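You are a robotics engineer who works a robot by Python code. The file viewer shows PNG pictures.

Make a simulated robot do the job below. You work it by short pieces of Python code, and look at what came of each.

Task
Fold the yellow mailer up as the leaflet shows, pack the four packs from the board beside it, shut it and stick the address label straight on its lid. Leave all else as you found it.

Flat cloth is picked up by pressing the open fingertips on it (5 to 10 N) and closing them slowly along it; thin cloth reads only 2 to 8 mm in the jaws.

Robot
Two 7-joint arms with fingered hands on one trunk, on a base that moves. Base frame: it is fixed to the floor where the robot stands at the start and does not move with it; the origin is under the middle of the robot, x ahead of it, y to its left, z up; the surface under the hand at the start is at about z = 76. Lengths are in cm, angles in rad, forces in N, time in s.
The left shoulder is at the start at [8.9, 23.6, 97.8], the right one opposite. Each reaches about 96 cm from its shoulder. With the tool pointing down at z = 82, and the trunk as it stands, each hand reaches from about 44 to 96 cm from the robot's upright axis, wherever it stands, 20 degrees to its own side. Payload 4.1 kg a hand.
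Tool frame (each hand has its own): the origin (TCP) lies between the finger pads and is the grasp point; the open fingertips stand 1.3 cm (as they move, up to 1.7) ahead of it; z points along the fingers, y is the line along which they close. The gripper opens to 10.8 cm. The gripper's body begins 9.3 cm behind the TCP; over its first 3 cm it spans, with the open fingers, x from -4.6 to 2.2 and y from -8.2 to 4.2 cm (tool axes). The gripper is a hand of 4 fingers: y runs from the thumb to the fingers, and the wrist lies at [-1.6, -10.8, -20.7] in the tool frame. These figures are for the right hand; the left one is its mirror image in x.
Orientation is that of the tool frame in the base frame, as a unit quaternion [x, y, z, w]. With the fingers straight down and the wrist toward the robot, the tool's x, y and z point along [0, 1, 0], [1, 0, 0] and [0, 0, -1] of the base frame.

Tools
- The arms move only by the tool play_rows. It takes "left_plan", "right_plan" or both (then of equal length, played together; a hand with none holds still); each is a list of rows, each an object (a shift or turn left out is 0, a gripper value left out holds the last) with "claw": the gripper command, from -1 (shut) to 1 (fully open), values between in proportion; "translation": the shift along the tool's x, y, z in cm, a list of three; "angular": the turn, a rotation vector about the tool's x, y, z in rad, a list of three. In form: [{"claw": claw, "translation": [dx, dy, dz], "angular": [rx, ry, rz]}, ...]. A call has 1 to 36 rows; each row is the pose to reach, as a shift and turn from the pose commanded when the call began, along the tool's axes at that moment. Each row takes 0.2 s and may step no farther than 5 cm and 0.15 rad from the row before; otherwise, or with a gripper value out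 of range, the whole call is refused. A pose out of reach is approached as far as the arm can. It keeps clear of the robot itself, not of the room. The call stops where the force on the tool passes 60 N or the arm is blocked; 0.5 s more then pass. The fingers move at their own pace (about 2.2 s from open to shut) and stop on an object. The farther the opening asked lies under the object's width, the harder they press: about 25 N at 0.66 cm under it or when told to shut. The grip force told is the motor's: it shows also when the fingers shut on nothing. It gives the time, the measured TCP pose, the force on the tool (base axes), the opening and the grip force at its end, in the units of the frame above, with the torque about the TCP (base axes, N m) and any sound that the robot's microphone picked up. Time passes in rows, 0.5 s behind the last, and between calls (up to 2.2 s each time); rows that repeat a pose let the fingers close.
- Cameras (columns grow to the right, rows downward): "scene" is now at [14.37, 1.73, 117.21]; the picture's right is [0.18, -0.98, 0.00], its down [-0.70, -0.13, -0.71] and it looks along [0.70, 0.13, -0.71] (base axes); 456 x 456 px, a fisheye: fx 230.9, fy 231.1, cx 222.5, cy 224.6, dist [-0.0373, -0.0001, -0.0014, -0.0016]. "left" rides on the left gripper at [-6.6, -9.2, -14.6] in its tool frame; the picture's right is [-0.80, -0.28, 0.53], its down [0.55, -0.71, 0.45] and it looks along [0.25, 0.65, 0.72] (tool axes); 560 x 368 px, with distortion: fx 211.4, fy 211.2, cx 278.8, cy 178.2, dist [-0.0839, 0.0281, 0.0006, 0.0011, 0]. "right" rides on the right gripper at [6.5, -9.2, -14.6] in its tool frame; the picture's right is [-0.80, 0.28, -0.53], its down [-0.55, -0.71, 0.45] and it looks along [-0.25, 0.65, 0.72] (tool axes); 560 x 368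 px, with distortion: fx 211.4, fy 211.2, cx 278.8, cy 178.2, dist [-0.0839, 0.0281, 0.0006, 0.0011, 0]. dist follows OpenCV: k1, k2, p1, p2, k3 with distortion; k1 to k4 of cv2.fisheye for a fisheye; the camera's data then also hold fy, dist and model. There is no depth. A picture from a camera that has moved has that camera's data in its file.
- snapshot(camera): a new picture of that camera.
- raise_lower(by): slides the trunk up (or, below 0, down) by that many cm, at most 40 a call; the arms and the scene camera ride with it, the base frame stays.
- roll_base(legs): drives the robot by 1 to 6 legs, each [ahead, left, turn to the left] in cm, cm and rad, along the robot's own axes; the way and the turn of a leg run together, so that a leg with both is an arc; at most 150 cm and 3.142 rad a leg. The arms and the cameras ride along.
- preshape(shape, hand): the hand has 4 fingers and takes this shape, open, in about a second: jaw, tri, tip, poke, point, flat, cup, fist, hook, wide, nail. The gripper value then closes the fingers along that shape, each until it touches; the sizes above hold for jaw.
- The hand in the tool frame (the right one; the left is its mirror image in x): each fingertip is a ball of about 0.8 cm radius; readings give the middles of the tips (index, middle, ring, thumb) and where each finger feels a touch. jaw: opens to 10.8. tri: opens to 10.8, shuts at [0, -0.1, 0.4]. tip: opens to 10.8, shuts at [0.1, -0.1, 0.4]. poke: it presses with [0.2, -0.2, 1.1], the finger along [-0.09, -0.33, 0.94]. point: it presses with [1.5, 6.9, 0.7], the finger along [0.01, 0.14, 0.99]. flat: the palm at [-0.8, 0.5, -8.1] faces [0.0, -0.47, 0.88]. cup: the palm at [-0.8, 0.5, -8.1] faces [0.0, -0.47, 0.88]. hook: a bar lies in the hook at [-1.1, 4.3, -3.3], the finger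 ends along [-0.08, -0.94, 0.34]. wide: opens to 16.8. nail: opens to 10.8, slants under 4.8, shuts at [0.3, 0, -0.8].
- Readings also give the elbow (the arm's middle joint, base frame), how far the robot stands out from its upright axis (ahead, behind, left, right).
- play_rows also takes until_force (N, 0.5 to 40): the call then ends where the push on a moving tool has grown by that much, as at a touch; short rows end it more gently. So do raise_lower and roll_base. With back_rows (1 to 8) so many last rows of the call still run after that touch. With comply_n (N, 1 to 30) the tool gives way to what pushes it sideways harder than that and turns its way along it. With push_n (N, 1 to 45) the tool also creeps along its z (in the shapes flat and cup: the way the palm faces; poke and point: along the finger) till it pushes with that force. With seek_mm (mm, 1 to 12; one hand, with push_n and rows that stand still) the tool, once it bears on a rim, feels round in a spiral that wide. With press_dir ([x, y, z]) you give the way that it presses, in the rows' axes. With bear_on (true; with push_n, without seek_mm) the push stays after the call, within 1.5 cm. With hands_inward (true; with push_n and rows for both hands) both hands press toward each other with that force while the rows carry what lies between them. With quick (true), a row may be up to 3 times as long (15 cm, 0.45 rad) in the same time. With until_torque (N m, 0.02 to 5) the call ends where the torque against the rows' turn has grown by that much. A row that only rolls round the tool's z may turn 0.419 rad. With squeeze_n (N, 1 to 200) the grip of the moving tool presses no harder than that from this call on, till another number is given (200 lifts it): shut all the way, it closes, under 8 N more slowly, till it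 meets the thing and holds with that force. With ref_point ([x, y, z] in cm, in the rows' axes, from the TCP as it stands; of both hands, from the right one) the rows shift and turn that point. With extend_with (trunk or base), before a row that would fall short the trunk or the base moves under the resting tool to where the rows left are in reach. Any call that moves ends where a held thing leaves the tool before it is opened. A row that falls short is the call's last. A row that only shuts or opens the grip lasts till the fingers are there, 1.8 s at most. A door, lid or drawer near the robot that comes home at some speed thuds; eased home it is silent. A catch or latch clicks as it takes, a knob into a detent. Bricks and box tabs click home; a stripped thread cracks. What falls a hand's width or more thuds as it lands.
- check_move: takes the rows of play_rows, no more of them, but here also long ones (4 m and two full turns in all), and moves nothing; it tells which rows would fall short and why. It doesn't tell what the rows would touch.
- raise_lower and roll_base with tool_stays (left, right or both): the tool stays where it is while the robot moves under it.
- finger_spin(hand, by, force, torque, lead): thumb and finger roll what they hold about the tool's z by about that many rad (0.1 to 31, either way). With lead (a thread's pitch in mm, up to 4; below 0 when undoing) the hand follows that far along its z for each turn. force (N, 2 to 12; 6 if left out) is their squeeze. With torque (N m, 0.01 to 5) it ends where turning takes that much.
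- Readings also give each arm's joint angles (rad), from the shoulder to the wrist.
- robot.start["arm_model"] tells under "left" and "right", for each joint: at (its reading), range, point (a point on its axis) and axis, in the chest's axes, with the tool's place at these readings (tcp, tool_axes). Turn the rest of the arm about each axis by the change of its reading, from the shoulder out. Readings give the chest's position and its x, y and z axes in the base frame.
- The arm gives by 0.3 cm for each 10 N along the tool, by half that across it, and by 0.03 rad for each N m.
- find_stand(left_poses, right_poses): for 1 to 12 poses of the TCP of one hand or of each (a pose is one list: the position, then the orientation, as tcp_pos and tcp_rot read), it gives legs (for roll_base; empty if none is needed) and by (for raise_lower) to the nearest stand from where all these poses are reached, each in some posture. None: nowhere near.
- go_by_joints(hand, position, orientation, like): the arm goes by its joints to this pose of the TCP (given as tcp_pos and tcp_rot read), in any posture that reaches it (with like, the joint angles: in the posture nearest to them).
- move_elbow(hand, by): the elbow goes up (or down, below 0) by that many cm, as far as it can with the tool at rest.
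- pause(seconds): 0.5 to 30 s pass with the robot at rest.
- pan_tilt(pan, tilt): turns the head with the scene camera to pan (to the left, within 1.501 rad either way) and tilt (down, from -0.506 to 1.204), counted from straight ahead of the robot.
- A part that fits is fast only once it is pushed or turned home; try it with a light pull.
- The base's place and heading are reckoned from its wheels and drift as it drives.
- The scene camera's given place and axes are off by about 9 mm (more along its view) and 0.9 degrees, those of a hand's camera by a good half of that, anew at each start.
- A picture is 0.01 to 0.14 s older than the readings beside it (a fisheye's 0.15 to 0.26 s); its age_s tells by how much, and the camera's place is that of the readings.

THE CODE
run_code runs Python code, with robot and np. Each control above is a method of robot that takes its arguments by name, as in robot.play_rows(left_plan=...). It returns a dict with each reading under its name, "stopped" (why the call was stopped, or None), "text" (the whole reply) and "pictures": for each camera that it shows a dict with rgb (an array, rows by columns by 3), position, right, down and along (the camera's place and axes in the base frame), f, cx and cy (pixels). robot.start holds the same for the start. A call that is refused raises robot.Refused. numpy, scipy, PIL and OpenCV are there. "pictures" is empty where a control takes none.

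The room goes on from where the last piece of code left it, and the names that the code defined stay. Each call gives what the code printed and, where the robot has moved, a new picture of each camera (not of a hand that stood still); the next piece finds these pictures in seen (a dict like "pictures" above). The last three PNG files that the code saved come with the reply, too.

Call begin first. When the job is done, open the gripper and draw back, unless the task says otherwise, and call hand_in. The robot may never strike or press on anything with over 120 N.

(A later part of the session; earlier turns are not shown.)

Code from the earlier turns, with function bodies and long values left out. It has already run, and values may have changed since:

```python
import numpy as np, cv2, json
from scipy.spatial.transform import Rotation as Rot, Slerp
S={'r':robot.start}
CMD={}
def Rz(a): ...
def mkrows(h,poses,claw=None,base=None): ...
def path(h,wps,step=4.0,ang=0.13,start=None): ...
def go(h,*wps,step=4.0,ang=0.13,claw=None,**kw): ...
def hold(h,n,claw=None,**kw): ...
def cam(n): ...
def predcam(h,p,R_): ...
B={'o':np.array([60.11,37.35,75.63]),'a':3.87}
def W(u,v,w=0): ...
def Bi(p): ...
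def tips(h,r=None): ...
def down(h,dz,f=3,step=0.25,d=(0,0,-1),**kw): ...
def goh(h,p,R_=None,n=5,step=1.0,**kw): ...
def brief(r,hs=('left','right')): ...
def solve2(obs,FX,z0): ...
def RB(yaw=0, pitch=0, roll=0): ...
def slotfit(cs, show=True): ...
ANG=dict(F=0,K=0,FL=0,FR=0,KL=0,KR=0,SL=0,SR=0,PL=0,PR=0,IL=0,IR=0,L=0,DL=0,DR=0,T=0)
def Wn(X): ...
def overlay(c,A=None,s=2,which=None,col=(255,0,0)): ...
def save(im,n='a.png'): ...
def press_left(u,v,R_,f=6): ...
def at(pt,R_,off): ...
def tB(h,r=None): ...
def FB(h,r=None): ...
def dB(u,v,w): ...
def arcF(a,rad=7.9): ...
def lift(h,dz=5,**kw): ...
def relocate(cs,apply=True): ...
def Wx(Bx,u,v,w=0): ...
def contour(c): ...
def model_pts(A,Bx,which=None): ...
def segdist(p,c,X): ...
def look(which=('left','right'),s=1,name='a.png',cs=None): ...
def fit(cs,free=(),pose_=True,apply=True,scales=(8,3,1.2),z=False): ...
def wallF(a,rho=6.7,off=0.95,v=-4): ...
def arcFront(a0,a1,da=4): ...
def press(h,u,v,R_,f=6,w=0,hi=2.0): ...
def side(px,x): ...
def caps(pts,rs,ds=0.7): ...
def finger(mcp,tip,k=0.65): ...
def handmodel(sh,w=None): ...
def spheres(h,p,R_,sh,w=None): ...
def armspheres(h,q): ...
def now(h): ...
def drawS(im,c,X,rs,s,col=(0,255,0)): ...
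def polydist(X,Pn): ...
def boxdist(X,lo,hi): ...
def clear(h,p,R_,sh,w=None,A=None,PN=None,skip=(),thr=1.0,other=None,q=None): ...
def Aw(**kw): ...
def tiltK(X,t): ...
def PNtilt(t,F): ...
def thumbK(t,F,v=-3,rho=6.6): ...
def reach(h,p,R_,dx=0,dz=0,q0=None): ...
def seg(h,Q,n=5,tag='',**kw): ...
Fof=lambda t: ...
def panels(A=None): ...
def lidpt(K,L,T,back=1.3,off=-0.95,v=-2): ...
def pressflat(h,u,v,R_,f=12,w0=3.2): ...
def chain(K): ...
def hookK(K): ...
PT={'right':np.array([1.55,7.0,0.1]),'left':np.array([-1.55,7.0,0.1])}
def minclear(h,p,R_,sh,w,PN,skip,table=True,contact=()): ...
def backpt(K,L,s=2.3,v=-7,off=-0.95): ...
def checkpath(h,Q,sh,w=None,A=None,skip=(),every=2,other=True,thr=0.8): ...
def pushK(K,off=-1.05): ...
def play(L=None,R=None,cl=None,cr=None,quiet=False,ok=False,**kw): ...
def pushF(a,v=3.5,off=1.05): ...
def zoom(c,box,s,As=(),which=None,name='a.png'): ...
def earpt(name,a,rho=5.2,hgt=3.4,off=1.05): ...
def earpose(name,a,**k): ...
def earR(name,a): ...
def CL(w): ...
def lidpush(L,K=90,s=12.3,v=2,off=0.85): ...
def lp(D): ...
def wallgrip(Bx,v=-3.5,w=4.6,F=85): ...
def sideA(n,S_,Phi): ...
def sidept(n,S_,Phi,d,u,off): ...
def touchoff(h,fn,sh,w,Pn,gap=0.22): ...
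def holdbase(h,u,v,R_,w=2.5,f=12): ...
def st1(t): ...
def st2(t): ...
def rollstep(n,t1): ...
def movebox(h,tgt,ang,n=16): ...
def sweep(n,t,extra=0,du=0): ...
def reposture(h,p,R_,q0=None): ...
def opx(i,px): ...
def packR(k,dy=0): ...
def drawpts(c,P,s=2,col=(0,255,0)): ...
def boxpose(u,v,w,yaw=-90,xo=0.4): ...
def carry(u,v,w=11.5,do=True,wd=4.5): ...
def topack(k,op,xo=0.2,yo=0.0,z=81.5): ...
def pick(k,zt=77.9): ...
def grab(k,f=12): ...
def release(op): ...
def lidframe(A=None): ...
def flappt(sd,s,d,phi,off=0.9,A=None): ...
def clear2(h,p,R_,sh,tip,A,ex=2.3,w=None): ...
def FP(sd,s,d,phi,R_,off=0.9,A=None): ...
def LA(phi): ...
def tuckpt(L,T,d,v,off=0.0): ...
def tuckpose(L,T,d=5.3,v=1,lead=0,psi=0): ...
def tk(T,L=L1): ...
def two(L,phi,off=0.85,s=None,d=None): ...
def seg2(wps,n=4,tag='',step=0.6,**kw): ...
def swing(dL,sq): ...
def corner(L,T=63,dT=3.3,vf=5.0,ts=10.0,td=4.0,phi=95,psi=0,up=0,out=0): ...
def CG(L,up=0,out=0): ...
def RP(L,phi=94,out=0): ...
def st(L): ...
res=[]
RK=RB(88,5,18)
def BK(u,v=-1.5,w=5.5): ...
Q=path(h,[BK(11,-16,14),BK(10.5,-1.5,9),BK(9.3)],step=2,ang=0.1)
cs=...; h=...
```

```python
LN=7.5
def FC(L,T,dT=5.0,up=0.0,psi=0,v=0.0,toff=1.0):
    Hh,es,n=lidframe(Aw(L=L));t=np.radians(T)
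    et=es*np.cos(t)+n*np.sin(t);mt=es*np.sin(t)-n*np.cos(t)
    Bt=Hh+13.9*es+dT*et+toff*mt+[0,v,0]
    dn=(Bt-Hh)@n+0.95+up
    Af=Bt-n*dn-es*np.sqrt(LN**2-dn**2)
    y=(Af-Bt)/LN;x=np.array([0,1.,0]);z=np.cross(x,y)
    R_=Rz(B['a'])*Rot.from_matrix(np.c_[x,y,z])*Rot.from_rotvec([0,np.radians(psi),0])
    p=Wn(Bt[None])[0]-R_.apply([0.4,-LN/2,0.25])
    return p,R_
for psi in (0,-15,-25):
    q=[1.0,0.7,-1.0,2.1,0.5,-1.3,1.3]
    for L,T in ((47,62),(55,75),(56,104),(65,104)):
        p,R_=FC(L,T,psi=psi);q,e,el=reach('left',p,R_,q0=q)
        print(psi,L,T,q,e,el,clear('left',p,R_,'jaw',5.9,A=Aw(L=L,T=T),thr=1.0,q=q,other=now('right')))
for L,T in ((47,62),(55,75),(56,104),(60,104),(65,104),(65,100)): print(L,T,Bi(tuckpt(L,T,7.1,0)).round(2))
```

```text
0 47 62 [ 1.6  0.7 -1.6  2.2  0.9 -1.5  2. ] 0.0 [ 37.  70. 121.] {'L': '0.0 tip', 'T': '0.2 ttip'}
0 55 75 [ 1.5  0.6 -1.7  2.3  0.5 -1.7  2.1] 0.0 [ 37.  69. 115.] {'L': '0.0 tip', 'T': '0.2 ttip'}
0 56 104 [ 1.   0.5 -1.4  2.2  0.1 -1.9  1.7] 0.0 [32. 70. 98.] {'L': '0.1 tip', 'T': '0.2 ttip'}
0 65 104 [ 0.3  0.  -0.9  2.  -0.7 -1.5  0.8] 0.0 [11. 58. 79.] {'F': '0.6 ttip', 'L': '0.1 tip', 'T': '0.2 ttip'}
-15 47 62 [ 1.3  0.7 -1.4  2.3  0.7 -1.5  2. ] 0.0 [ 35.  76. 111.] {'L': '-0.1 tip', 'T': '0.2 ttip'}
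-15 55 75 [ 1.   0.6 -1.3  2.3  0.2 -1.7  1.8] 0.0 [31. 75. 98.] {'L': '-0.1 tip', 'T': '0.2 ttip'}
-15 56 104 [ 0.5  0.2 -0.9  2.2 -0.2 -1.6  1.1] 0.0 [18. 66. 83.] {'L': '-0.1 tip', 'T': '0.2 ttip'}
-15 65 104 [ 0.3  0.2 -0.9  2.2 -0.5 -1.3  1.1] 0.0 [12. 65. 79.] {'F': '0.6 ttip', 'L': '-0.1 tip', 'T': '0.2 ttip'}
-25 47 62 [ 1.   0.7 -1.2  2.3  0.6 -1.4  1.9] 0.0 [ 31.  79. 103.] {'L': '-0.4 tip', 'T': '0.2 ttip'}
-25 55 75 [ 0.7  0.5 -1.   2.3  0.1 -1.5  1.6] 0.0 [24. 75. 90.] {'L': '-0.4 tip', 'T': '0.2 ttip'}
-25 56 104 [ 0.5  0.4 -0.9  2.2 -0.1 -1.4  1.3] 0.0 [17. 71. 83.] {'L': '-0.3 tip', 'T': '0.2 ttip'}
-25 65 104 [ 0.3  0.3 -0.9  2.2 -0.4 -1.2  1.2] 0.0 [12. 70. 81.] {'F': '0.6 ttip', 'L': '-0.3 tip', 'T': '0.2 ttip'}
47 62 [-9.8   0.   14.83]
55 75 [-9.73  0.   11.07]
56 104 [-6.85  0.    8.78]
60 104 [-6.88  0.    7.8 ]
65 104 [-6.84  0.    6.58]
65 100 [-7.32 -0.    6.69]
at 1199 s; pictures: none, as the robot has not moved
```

```python
h='left';PS=-15
p,R_=FC(47,62,psi=PS);pre=(p+R_.apply([0,0,-4.5]),R_)
Q=path(h,[(CMD[h][0]+[-1,4,4],),(W(-8,12,21),RB(-35,25,-5)),pre],step=2.2,ang=0.1)
print(robot.check_move(left_plan=mkrows(h,Q[:36],None))['text'][:120])
if checkpath(h,Q,'jaw',7,thr=0.8)==0:
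    play(L=Q,cl=CL(5.9));hold(h,3,quiet=True)
    seg(h,path(h,[FC(46,62,psi=PS,toff=1.3,up=0.3)],step=0.7),3,'on')
    print(Bi(tips(h)).round(2))
    seg(h,path(h,[FC(L,T,psi=PS) for L,T in ((48,64),(50,67),(52,70),(54,73))],step=0.4),4,'54')
    print(Bi(tips(h)).round(2))
    ANG.update(L=54,T=72)
    cs=[cam('right'),cam('scene'),cam('left')]
    save(np.hstack([zoom(cs[2],(160,60,500,368),2,As=[ANG],name=None),zoom(cs[2],(160,60,500,368),2,name=None)]),'a.png')
```

```text
every row is in reach
left fingertips at the last pose, as now bent (base frame): [[49.3, 35.6, 96.8], [49.4, 37.4, 96.2
 row 10 [41. 49. 97.] {} ikerr 0.9
 row 12 [41. 49. 97.] {} ikerr 4.7
 row 14 [41. 48. 97.] {} ikerr 7.1
 row 16 [42. 45. 97.] {} ikerr 3.8
checked 23 rows; q [ 1.   0.6 -0.9  2.3  0.7 -1.8  1.7] elbow [ 33.  74. 101.]
at 1199 s; pictures: scene
```

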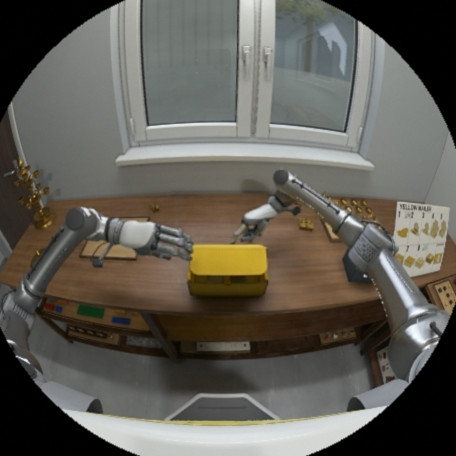

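```python
Q=path(h,[(CMD[h][0]+[2,4,5],),(W(0,13,24),RB(-35,20,-8)),(W(-3,3,24),pre[1]),pre],step=2.2,ang=0.1)
print(robot.check_move(left_plan=mkrows(h,Q[:36],None))['text'][:120])
if checkpath(h,Q,'jaw',7,thr=0.8)==0:
    play(L=Q,cl=CL(5.9));hold(h,3,quiet=True)
    seg(h,path(h,[FC(46,62,psi=PS,toff=1.3,up=0.3)],step=0.7),3,'on')
    print(Bi(tips(h)).round(2))
    seg(h,path(h,[FC(L,T,psi=PS) for L,T in ((48,64),(50,67),(52,70),(54,73))],step=0.4),4,'54')
    print(Bi(tips(h)).round(2))
    ANG.update(L=54,T=72)
    cs=[cam('right'),cam('scene'),cam('left')]
    save(np.hstack([zoom(cs[2],(160,60,500,368),2,As=[ANG],name=None),zoom(cs[2],(160,60,500,368),2,name=None)]),'a.png')
```

```text
every row is in reach
left fingertips at the last pose, as now bent (base frame): [[49.3, 35.6, 96.8], [49.4, 37.4, 96.2
checked 27 rows; q [ 1.2  0.7 -1.1  2.3  0.8 -1.6  1.8] elbow [ 34.  76. 108.]
t=1204.7 
  l p=[44.99 36.54 97.13] F=[0.  0.2 0.2] w=5.85 g=0.1 el=[ 33.  74. 103.] q=[ 1.1  0.6 -1.   2.3  0.7 -1.8  1.7]
on F [ 0.6 -0.1 -0.3]  | other F [-0.3  0.1  0. ]  
[[-0.61 -1.32 16.96]
 [-0.53  0.54 16.52]
 [-0.42  2.25 16.53]
 [-8.03 -0.05 16.89]]
54 F [-0.7  0.2  1.6] T[-8.3 -0.  12.9] | other F [0.  0.1 0. ]  
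[[-1.46 -1.31 15.15]
 [-1.28  0.55 14.73]
 [-1.17  2.27 14.76]
 [-8.71 -0.07 13.6 ]]
at 1211 s; pictures: scene, left, a.png
```

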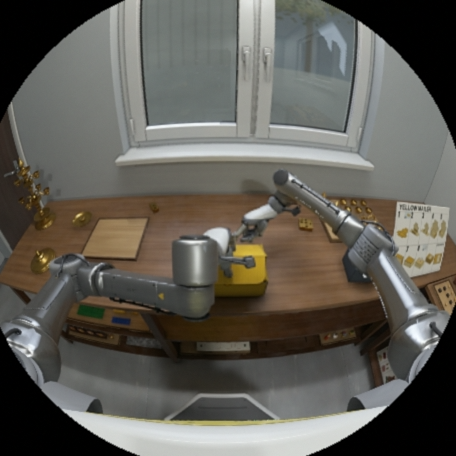

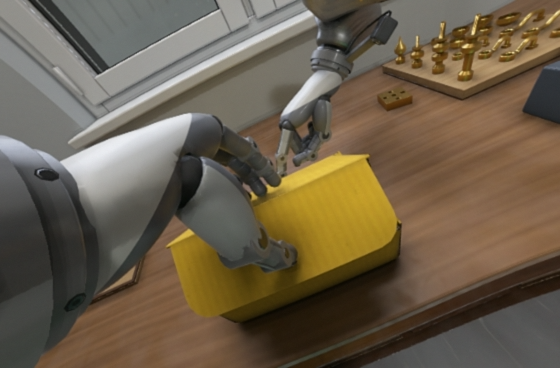

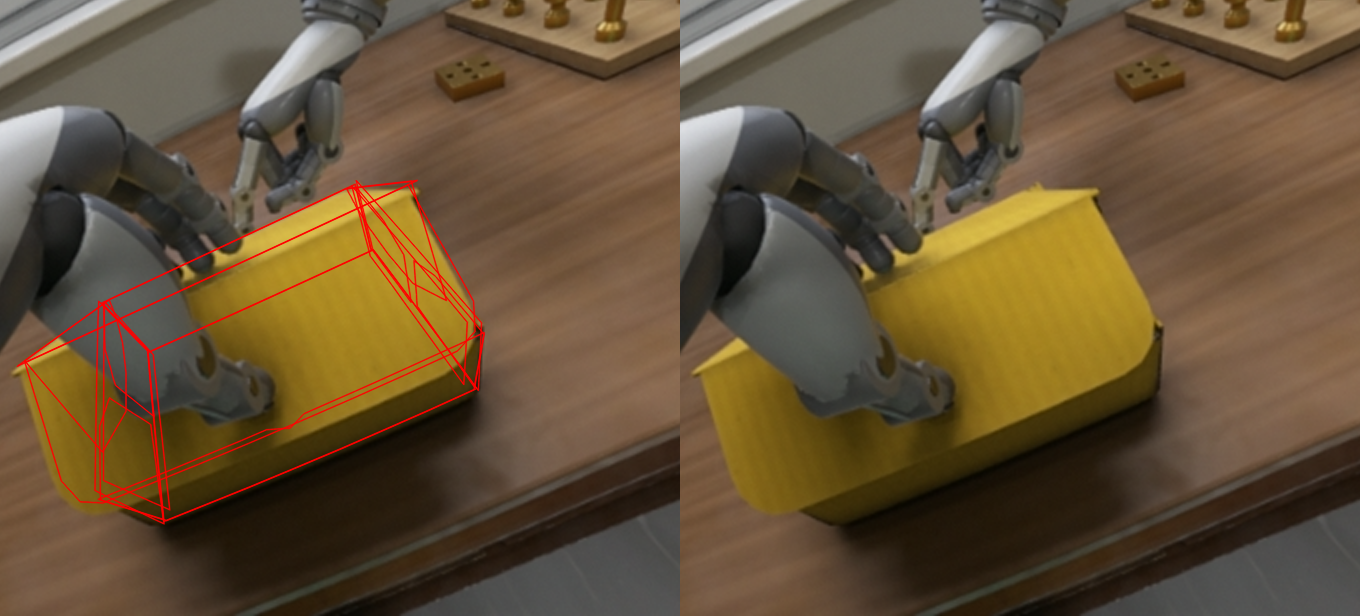

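```python
fit([cs[2],cs[0]],free=('L','T'),scales=(4,2,1.2),pose_=False)
seg(h,path(h,[FC(L,T,psi=PS) for L,T in ((53,78),(52.5,82),(52,86),(52,90))],step=0.4),4,'90')
ANG.update(L=55,T=86)
cs=[cam('right'),cam('scene'),cam('left')]
fit([cs[2],cs[0]],free=('L','T'),scales=(4,2,1.2))
print(Bi(tips(h)).round(2),Bi(tips('right')[0]).round(2),Bi(tuckpt(ANG['L'],ANG['T'],7.1,0)).round(2))
save(np.hstack([zoom(cs[2],(160,60,500,368),2,As=[ANG],which=['L','T','F'],name=None),zoom(cs[0],(20,0,360,308),2,As=[ANG],which=['L','T','F','K'],name=None)]),'a.png')
```

```text
fit [49.3  35.66 76.15] 0.12 {'L': 54.0, 'T': 64.5} inl 0.42
90 F [-1.9  0.   1.9] T[-7.2 -0.1 12.4] | other F [1.  0.  0.3]  
fit [49.87 35.55 76.15] -1.73 {'L': 52.9, 'T': 86.5} inl 0.52
[[-1.24 -1.17 14.97]
 [-1.09  0.7  14.57]
 [-1.03  2.42 14.61]
 [-8.33 -0.08 12.86]] [ 7.54 -0.9   5.76] [-8.61  0.   10.67]
at 1212 s; pictures: scene, left, a.png
```

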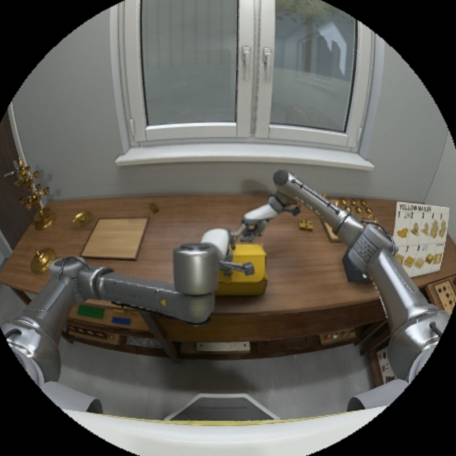

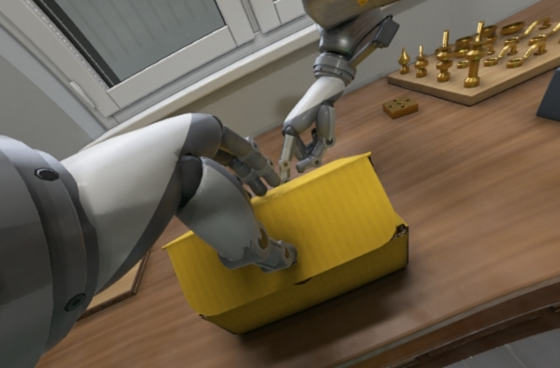

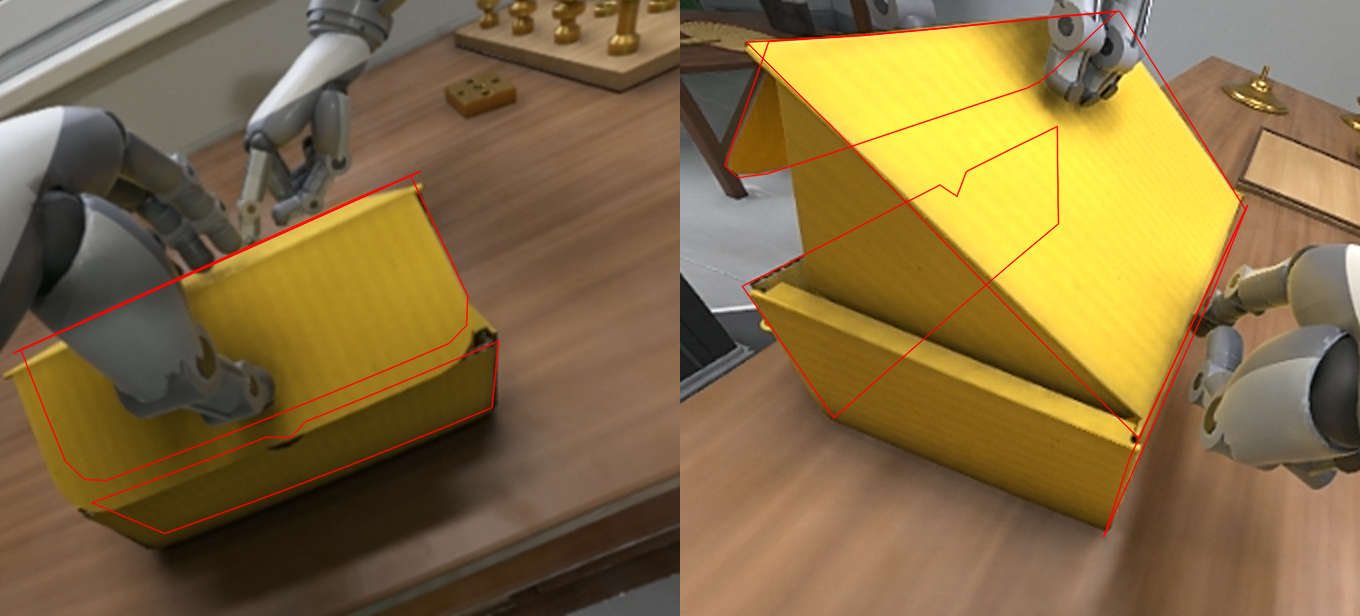

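```python
B.update(o=np.array([49.35,35.66,76.15]),a=0.12);ANG.update(L=55,T=84)
print(Bi(cs[2]['position']),Bi(cs[0]['position']),Bi(tips('right')[0]),S['r'].get('right_touch'))
save(zoom(cs[2],(150,130,430,350),5,As=[ANG],which=['L','T','F'],name=None),'a.png')
save(zoom(cs[0],(20,0,320,280),4,As=[ANG],which=['L','T','F','K','SR'],name=None),'b.png')
```

```text
[-18.27  -3.09  27.27] [  7.69 -18.69  20.46] [ 8.02 -1.26  5.76] [[1.94, 7.07, 0.26], None, None, None]
at 1212 s; pictures: a.png, b.png
```

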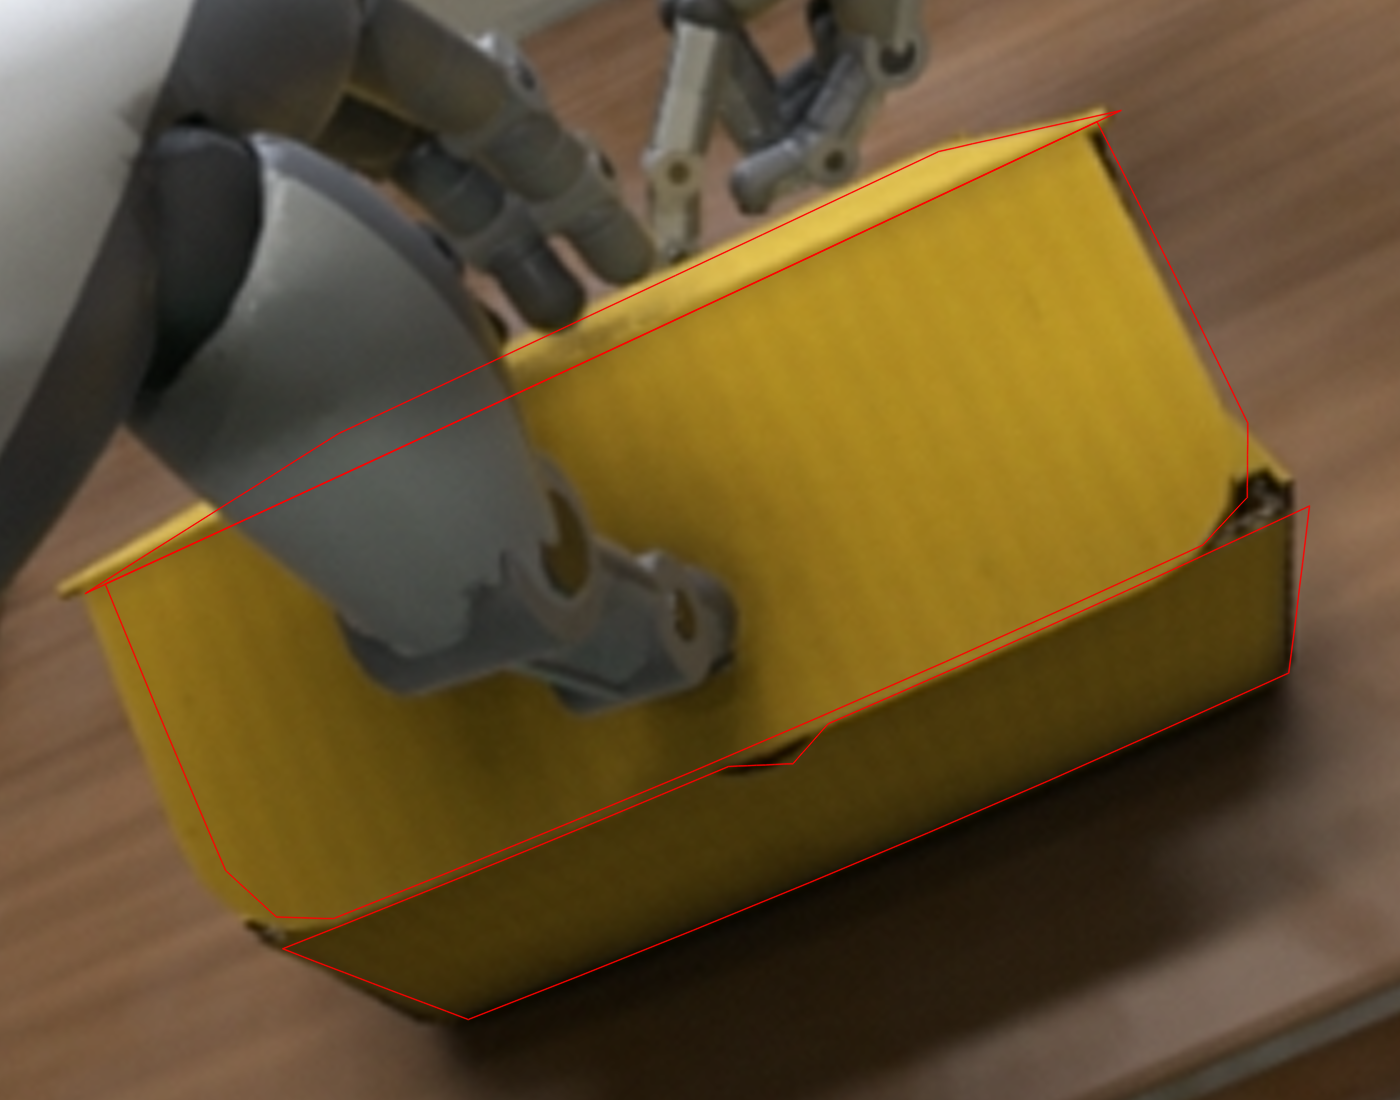

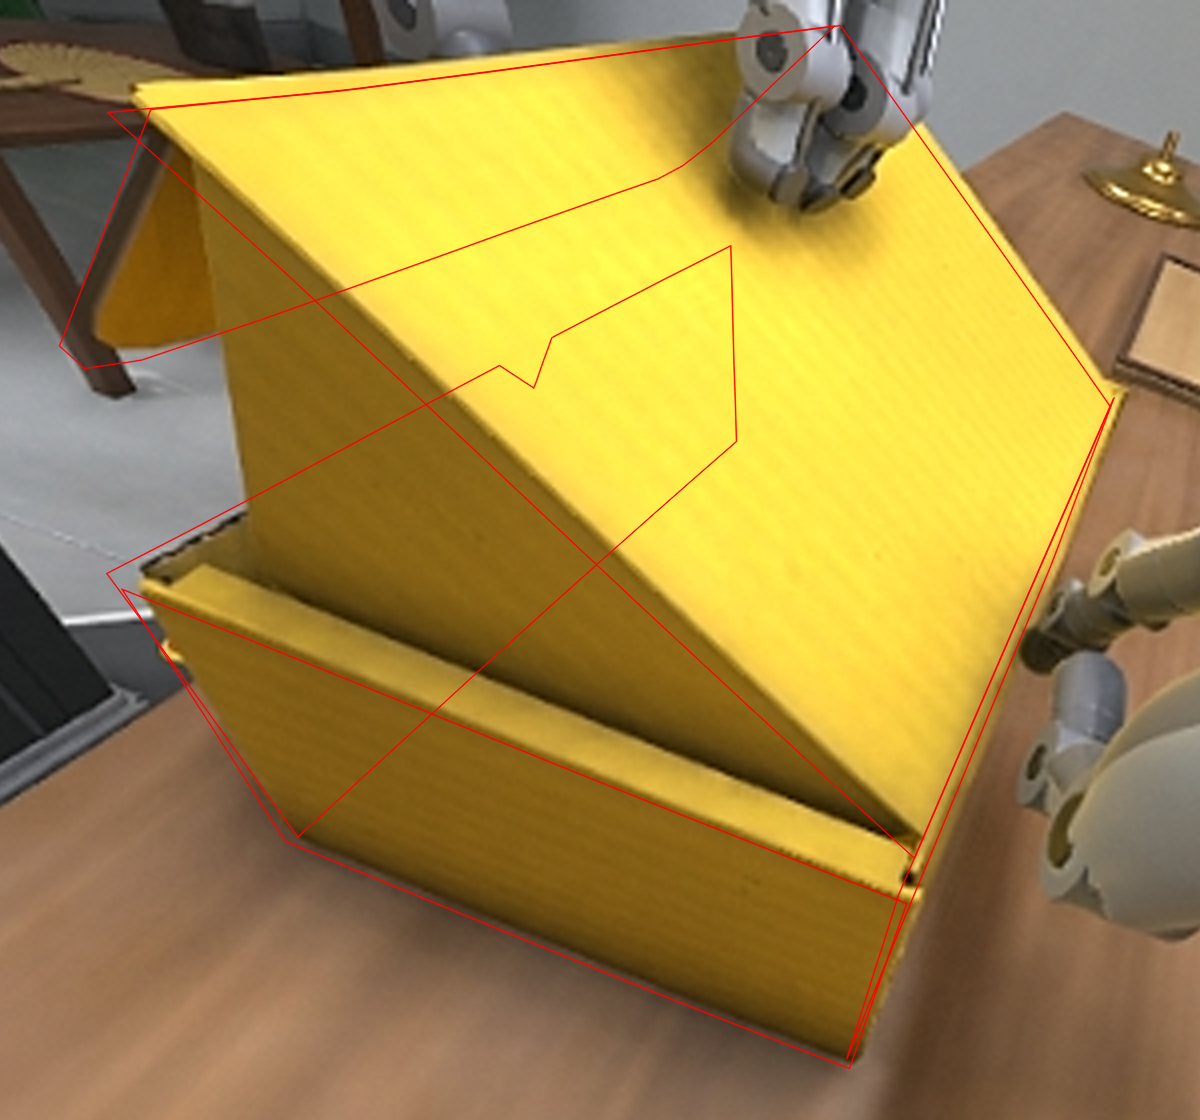

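```python
B.update(o=np.array([49.35,35.66,76.15]),a=0.12)
seg(h,path(h,[FC(L,T,psi=PS,v=0.2) for L,T in ((52.5,94),(53.5,98),(54.5,102),(55.5,105))],step=0.4),4,'105')
B.update(o=np.array([49.4,36.0,76.15]))
ANG.update(L=56,T=101)
cs=[cam('right'),cam('scene'),cam('left')]
print(Bi(tips(h)).round(2),Bi(tips('right')[0]).round(2),Bi(tuckpt(ANG['L'],ANG['T'],7.1,0)).round(2))
save(zoom(cs[2],(150,130,430,350),4,As=[ANG],which=['L','T','F'],name=None),'a.png')
save(zoom(cs[0],(20,0,220,200),4,As=[ANG],which=['L','T','F','K','SR'],name=None),'b.png')
```

```text
105 F [-3.3 -0.3  1.7] T[-6.3  0.2 10.9] | other F [ 2.4 -0.3  0.4]  
[[-0.04 -1.42 13.79]
 [ 0.21  0.44 13.4 ]
 [ 0.33  2.16 13.44]
 [-6.99 -0.11 11.06]] [ 8.02 -1.64  5.75] [-7.19  0.    8.92]
at 1215 s; pictures: scene, right, left, a.png, b.png
```

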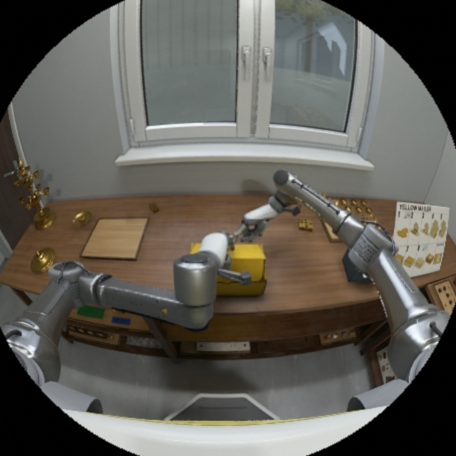

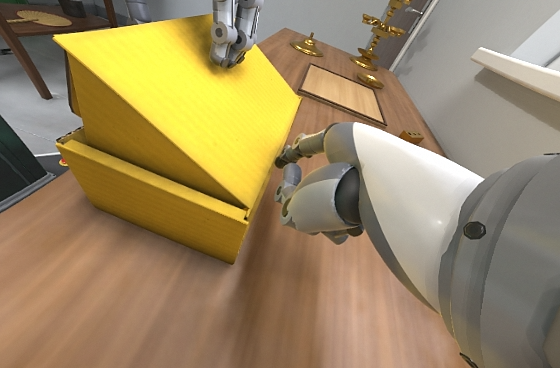

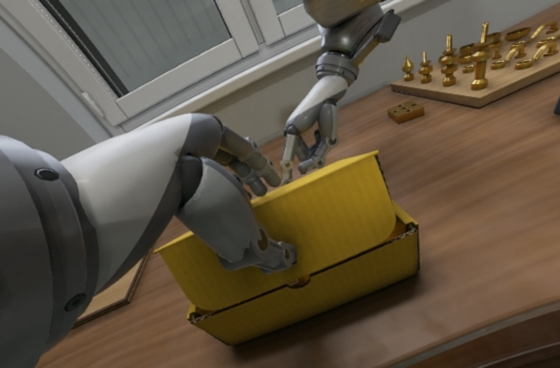

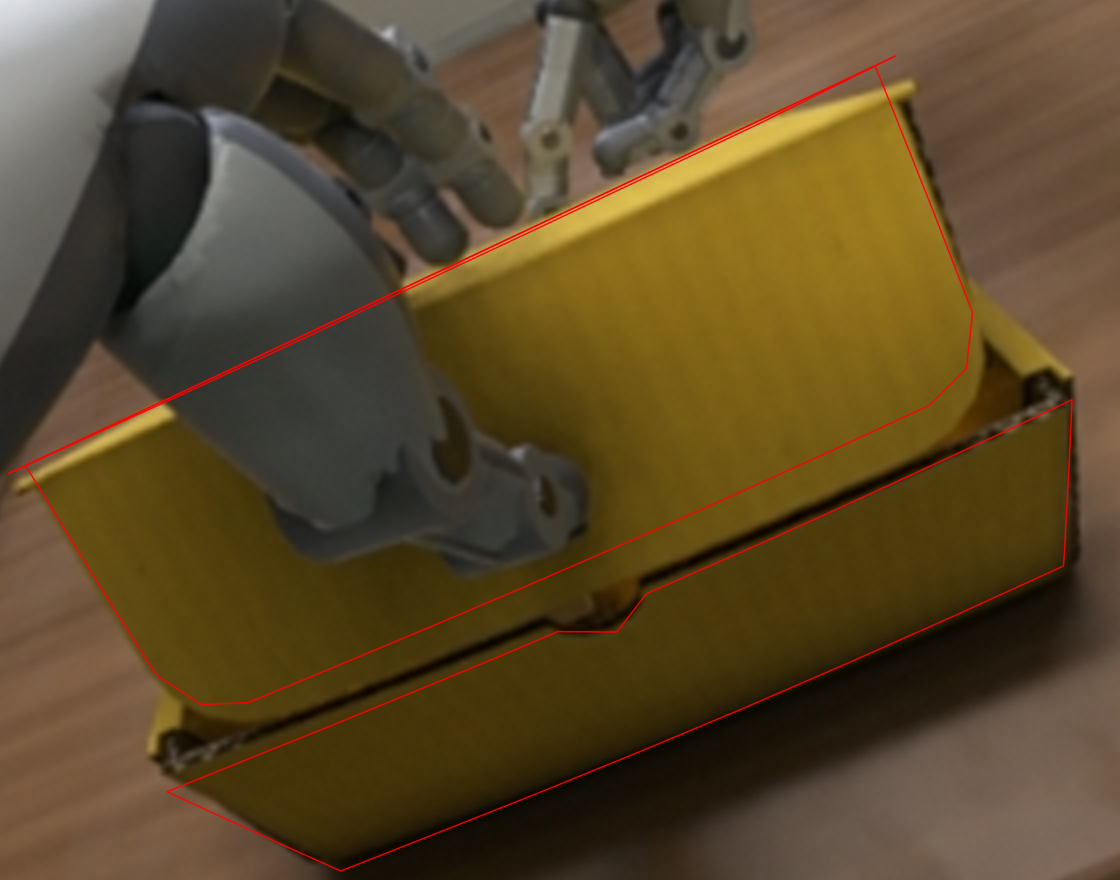

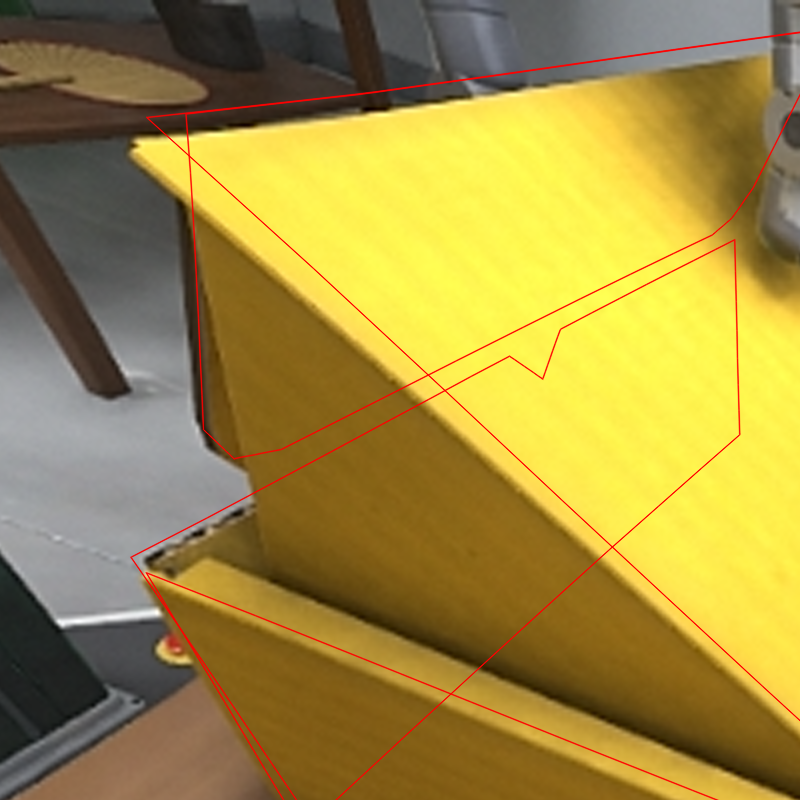

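```python
p,R_=CMD[h]
seg(h,path(h,[(p+dB(0.45,0,0),R_)],step=0.25),4,'+0.45')
ANG.update(L=58.5,T=104)
cs=[cam('right'),cam('scene'),cam('left')]
print(Bi(tips(h)).round(2),Bi(tips('right')[0]).round(2),Bi(tuckpt(ANG['L'],ANG['T'],7.1,0)).round(2))
save(zoom(cs[2],(150,130,430,350),4,name=None),'a.png')
save(zoom(cs[0],(20,0,220,200),4,As=[ANG],which=['L','T','F','K','SR'],name=None),'b.png')
```

```text
+0.45 F [-3.7 -0.1  1.4] T[-6.  -0.  10.9] | other F [ 3.  -0.3 -0.4]  
[[ 0.31 -1.32 13.83]
 [ 0.56  0.54 13.44]
 [ 0.68  2.26 13.48]
 [-6.64 -0.01 11.1 ]] [ 8.13 -1.69  5.71] [-6.88 -0.    8.17]
at 1216 s; pictures: scene, left, a.png, b.png
```

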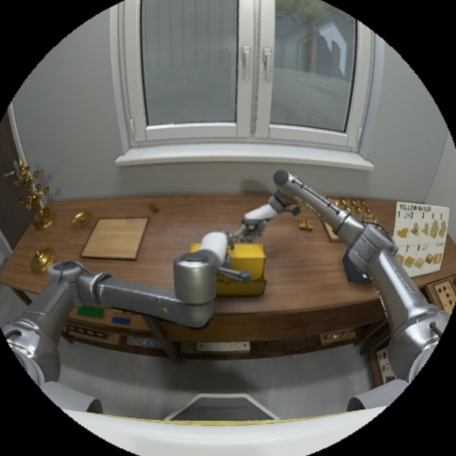

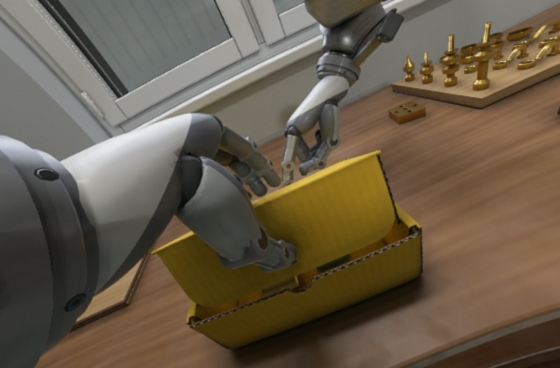

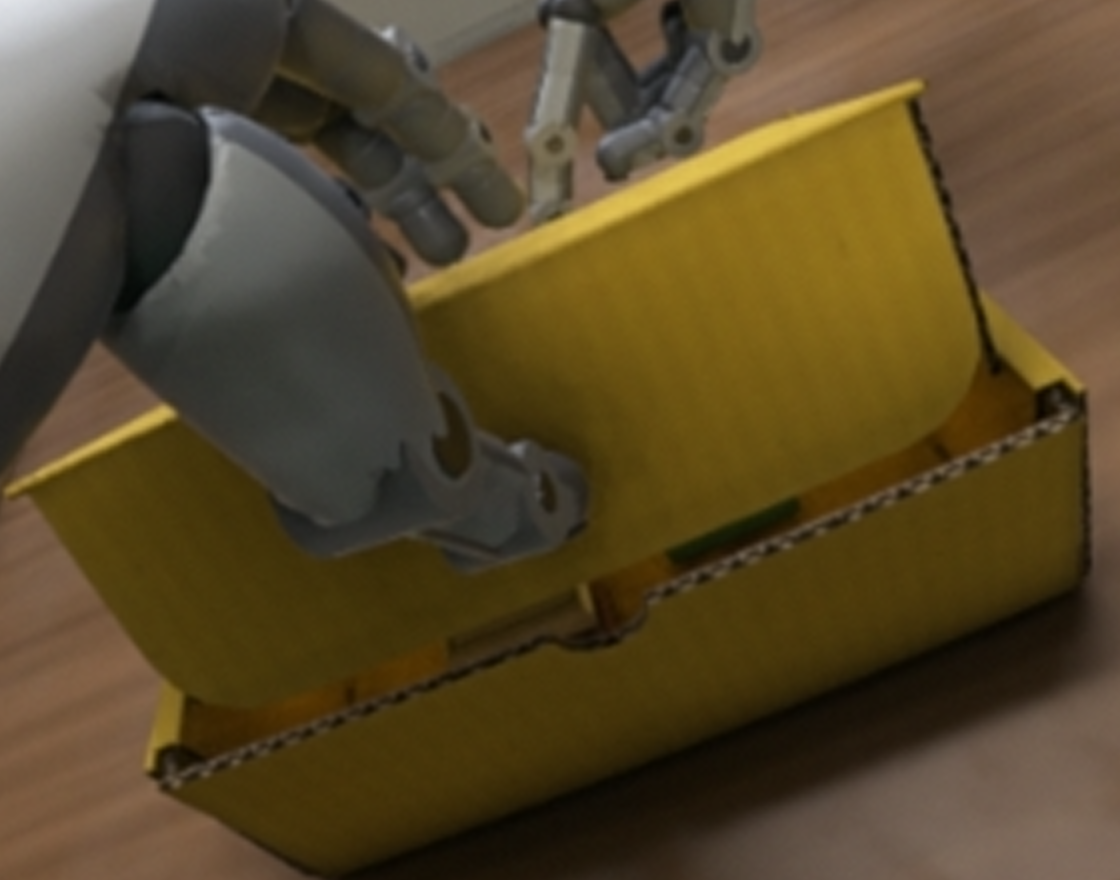

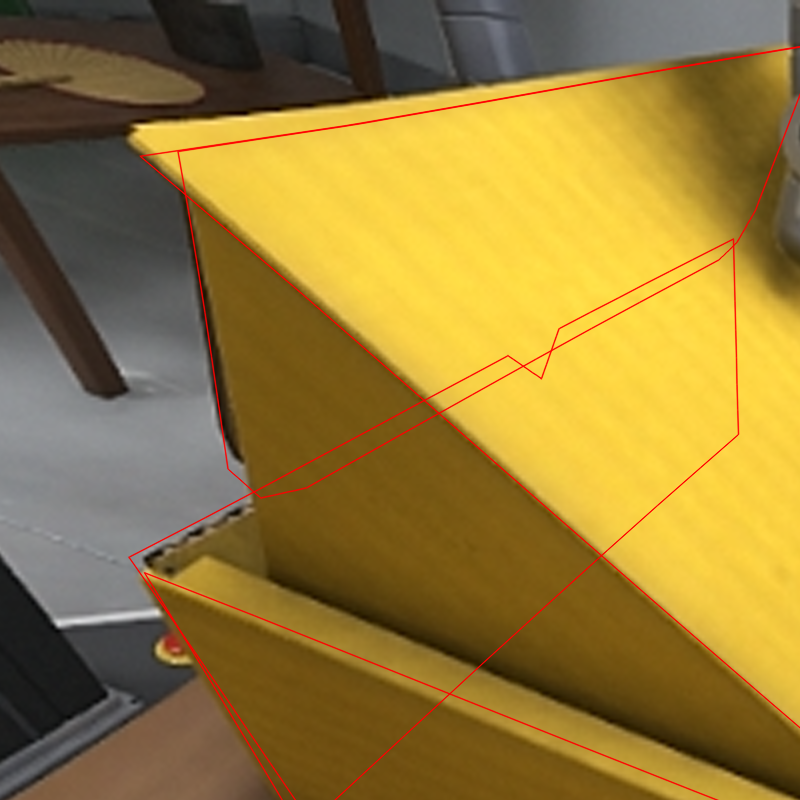

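```python
p0,R0=CMD[h];th=p0+R0.apply([0.4,-LN/2,0.25]);HG=Wn(lidframe()[0][None])[0]
def rot(dL,dp=0,back=0):
    Rp=Rot.from_rotvec(dB(0,1,0)*np.radians(dp))
    p=th+Rp.apply(p0-th)-dB(back,0,0);R_=Rp*R0
    Rr=Rot.from_rotvec(dB(0,-1,0)*np.radians(dL))
    return (HG+Rr.apply(p-HG),Rr*R_)
seg(h,path(h,[rot(1,2),rot(2,3.5),rot(3.5,4.5)],step=0.3),4,'3.5')
print(Bi(tips(h)).round(2))
if FB(h)[2]<5:
    seg(h,path(h,[rot(5,4.5),rot(7,4.5)],step=0.3),4,'7')
print(Bi(tips(h)).round(2))
cs=[cam('right'),cam('scene'),cam('left')]
save(zoom(cs[2],(150,130,430,350),4,name=None),'a.png')
save(zoom(cs[0],(20,0,220,200),4,name=None),'b.png')
```

```text
3.5 F [-1.7  0.1  2.1] M[ 0.7  0.7 11.3] R[ 0.2  2.4 11.6] T[-6.2  0.1 10.1] | other F [ 2.8 -0.1  0.7]  
[[ 0.21 -1.24 12.72]
 [ 0.57  0.58 12.37]
 [ 0.57  2.33 12.38]
 [-6.84  0.03 10.13]]
7 F [-1.9  1.9  3.2] M[ 0.4  0.7 11.1] T[-6.2 -0.1  9.4] | other F [ 3.  -0.5  0.4]  
[[-0.12 -1.27 12.47]
 [ 0.15  0.52 11.91]
 [ 0.25  2.3  12.13]
 [-6.97  0.02  9.45]]
at 1220 s; pictures: scene, right, left, a.png, b.png
```

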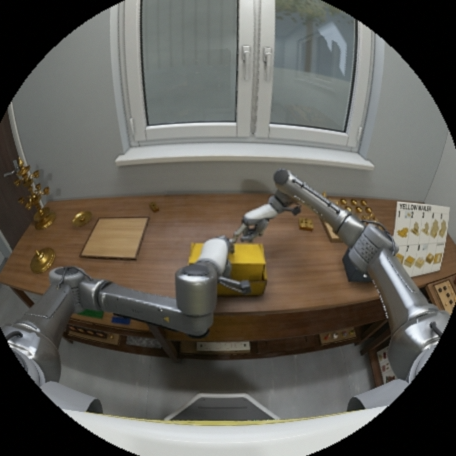

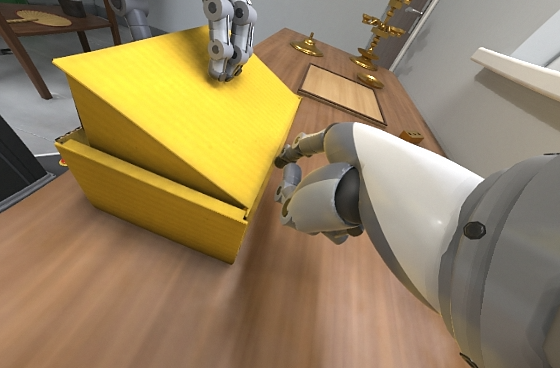

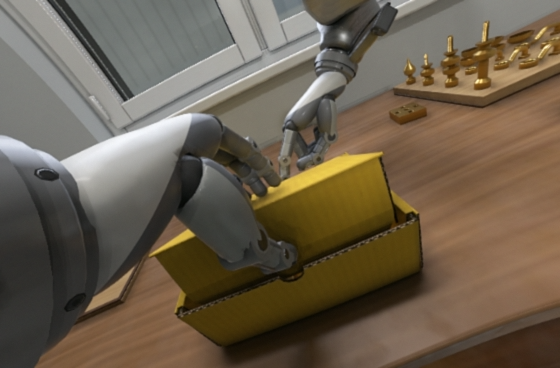

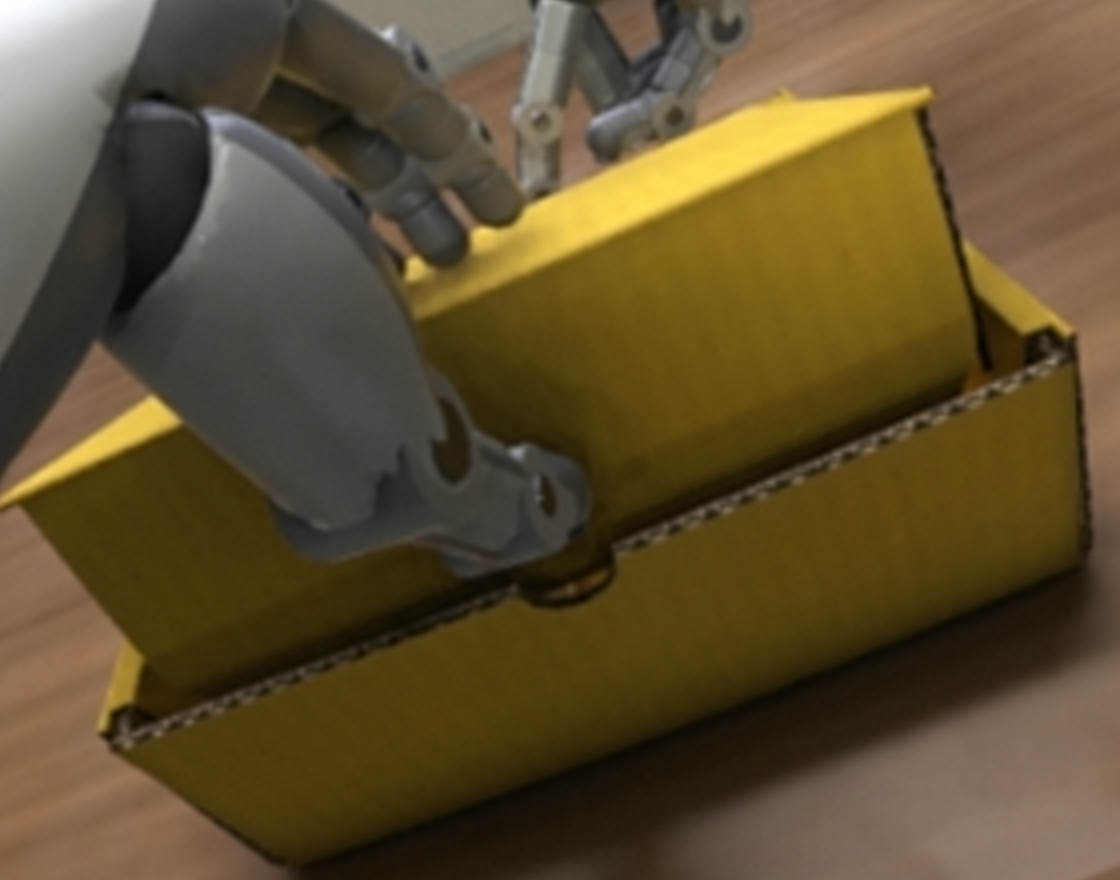

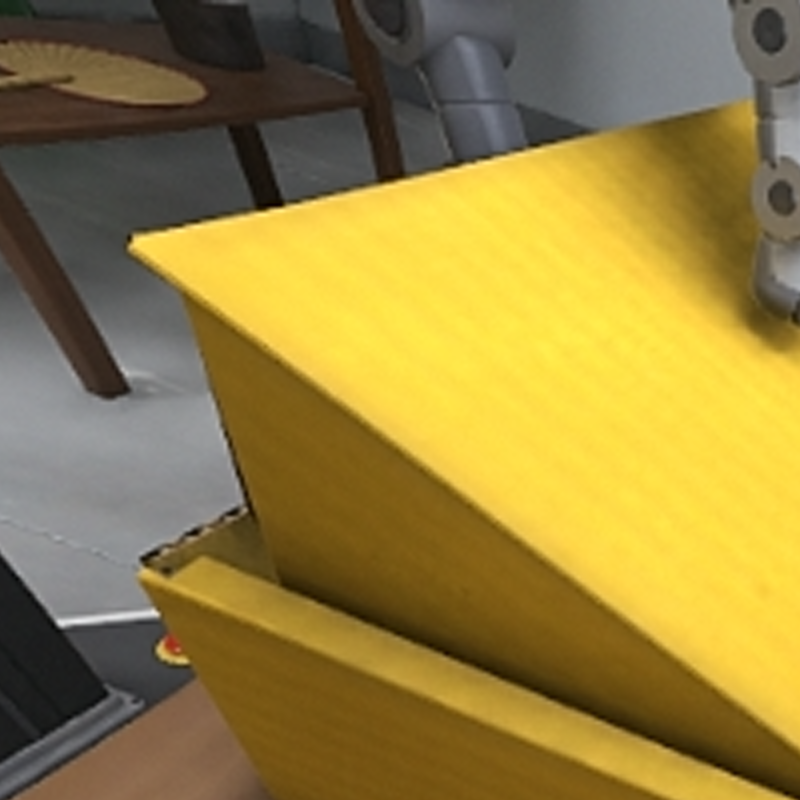

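```python
p0,R0=CMD[h];MT=np.array([0.95,LN/2+0.05,0.43]);fm=Bi(p0+R0.apply(MT));print(fm)
def fing(u,w,dp):
    R_=Rot.from_rotvec(dB(0,1,0)*np.radians(dp))*R0
    return (at(W(u,fm[1],w),R_,MT),R_)
for wp in (fing(-0.8,11.8,3),fing(-4,11.2,8),fing(-4.3,8.8,8)): print(clear(h,*wp,'jaw',5.9,A=Aw(L=88,T=88),thr=1.0))
seg(h,path(h,[fing(-0.8,11.8,3),fing(-2,11.6,6)],step=0.4),3,'thumb off')
seg(h,path(h,[fing(-4,11.2,8)],step=0.4),3,'11.2')
seg(h,path(h,[fing(-4.2,10.0,8)],step=0.3),3,'10',until_force=10)
cs=[cam('right'),cam('scene'),cam('left')]
save(zoom(cs[2],(150,110,450,350),4,name=None),'a.png')
```

```text
[ 0.23  0.34 12.  ]
{}
{}
{'L': '-0.2 tip'}
thumb off F [1.1 0.1 2.6] M[-2.   0.7 10.7] | other F [-0.2  0.   0.2]  
11.2 F [1.4 0.2 2.4] M[-3.9  0.4 10.3] | other F [ 0.1 -0.4 -0.1]  
10 F [0.4 0.4 2.3] M[-4.2  0.7  9.1] | other F [ 0.1 -0.  -0.1]
at 1226 s; pictures: scene, left, a.png
```

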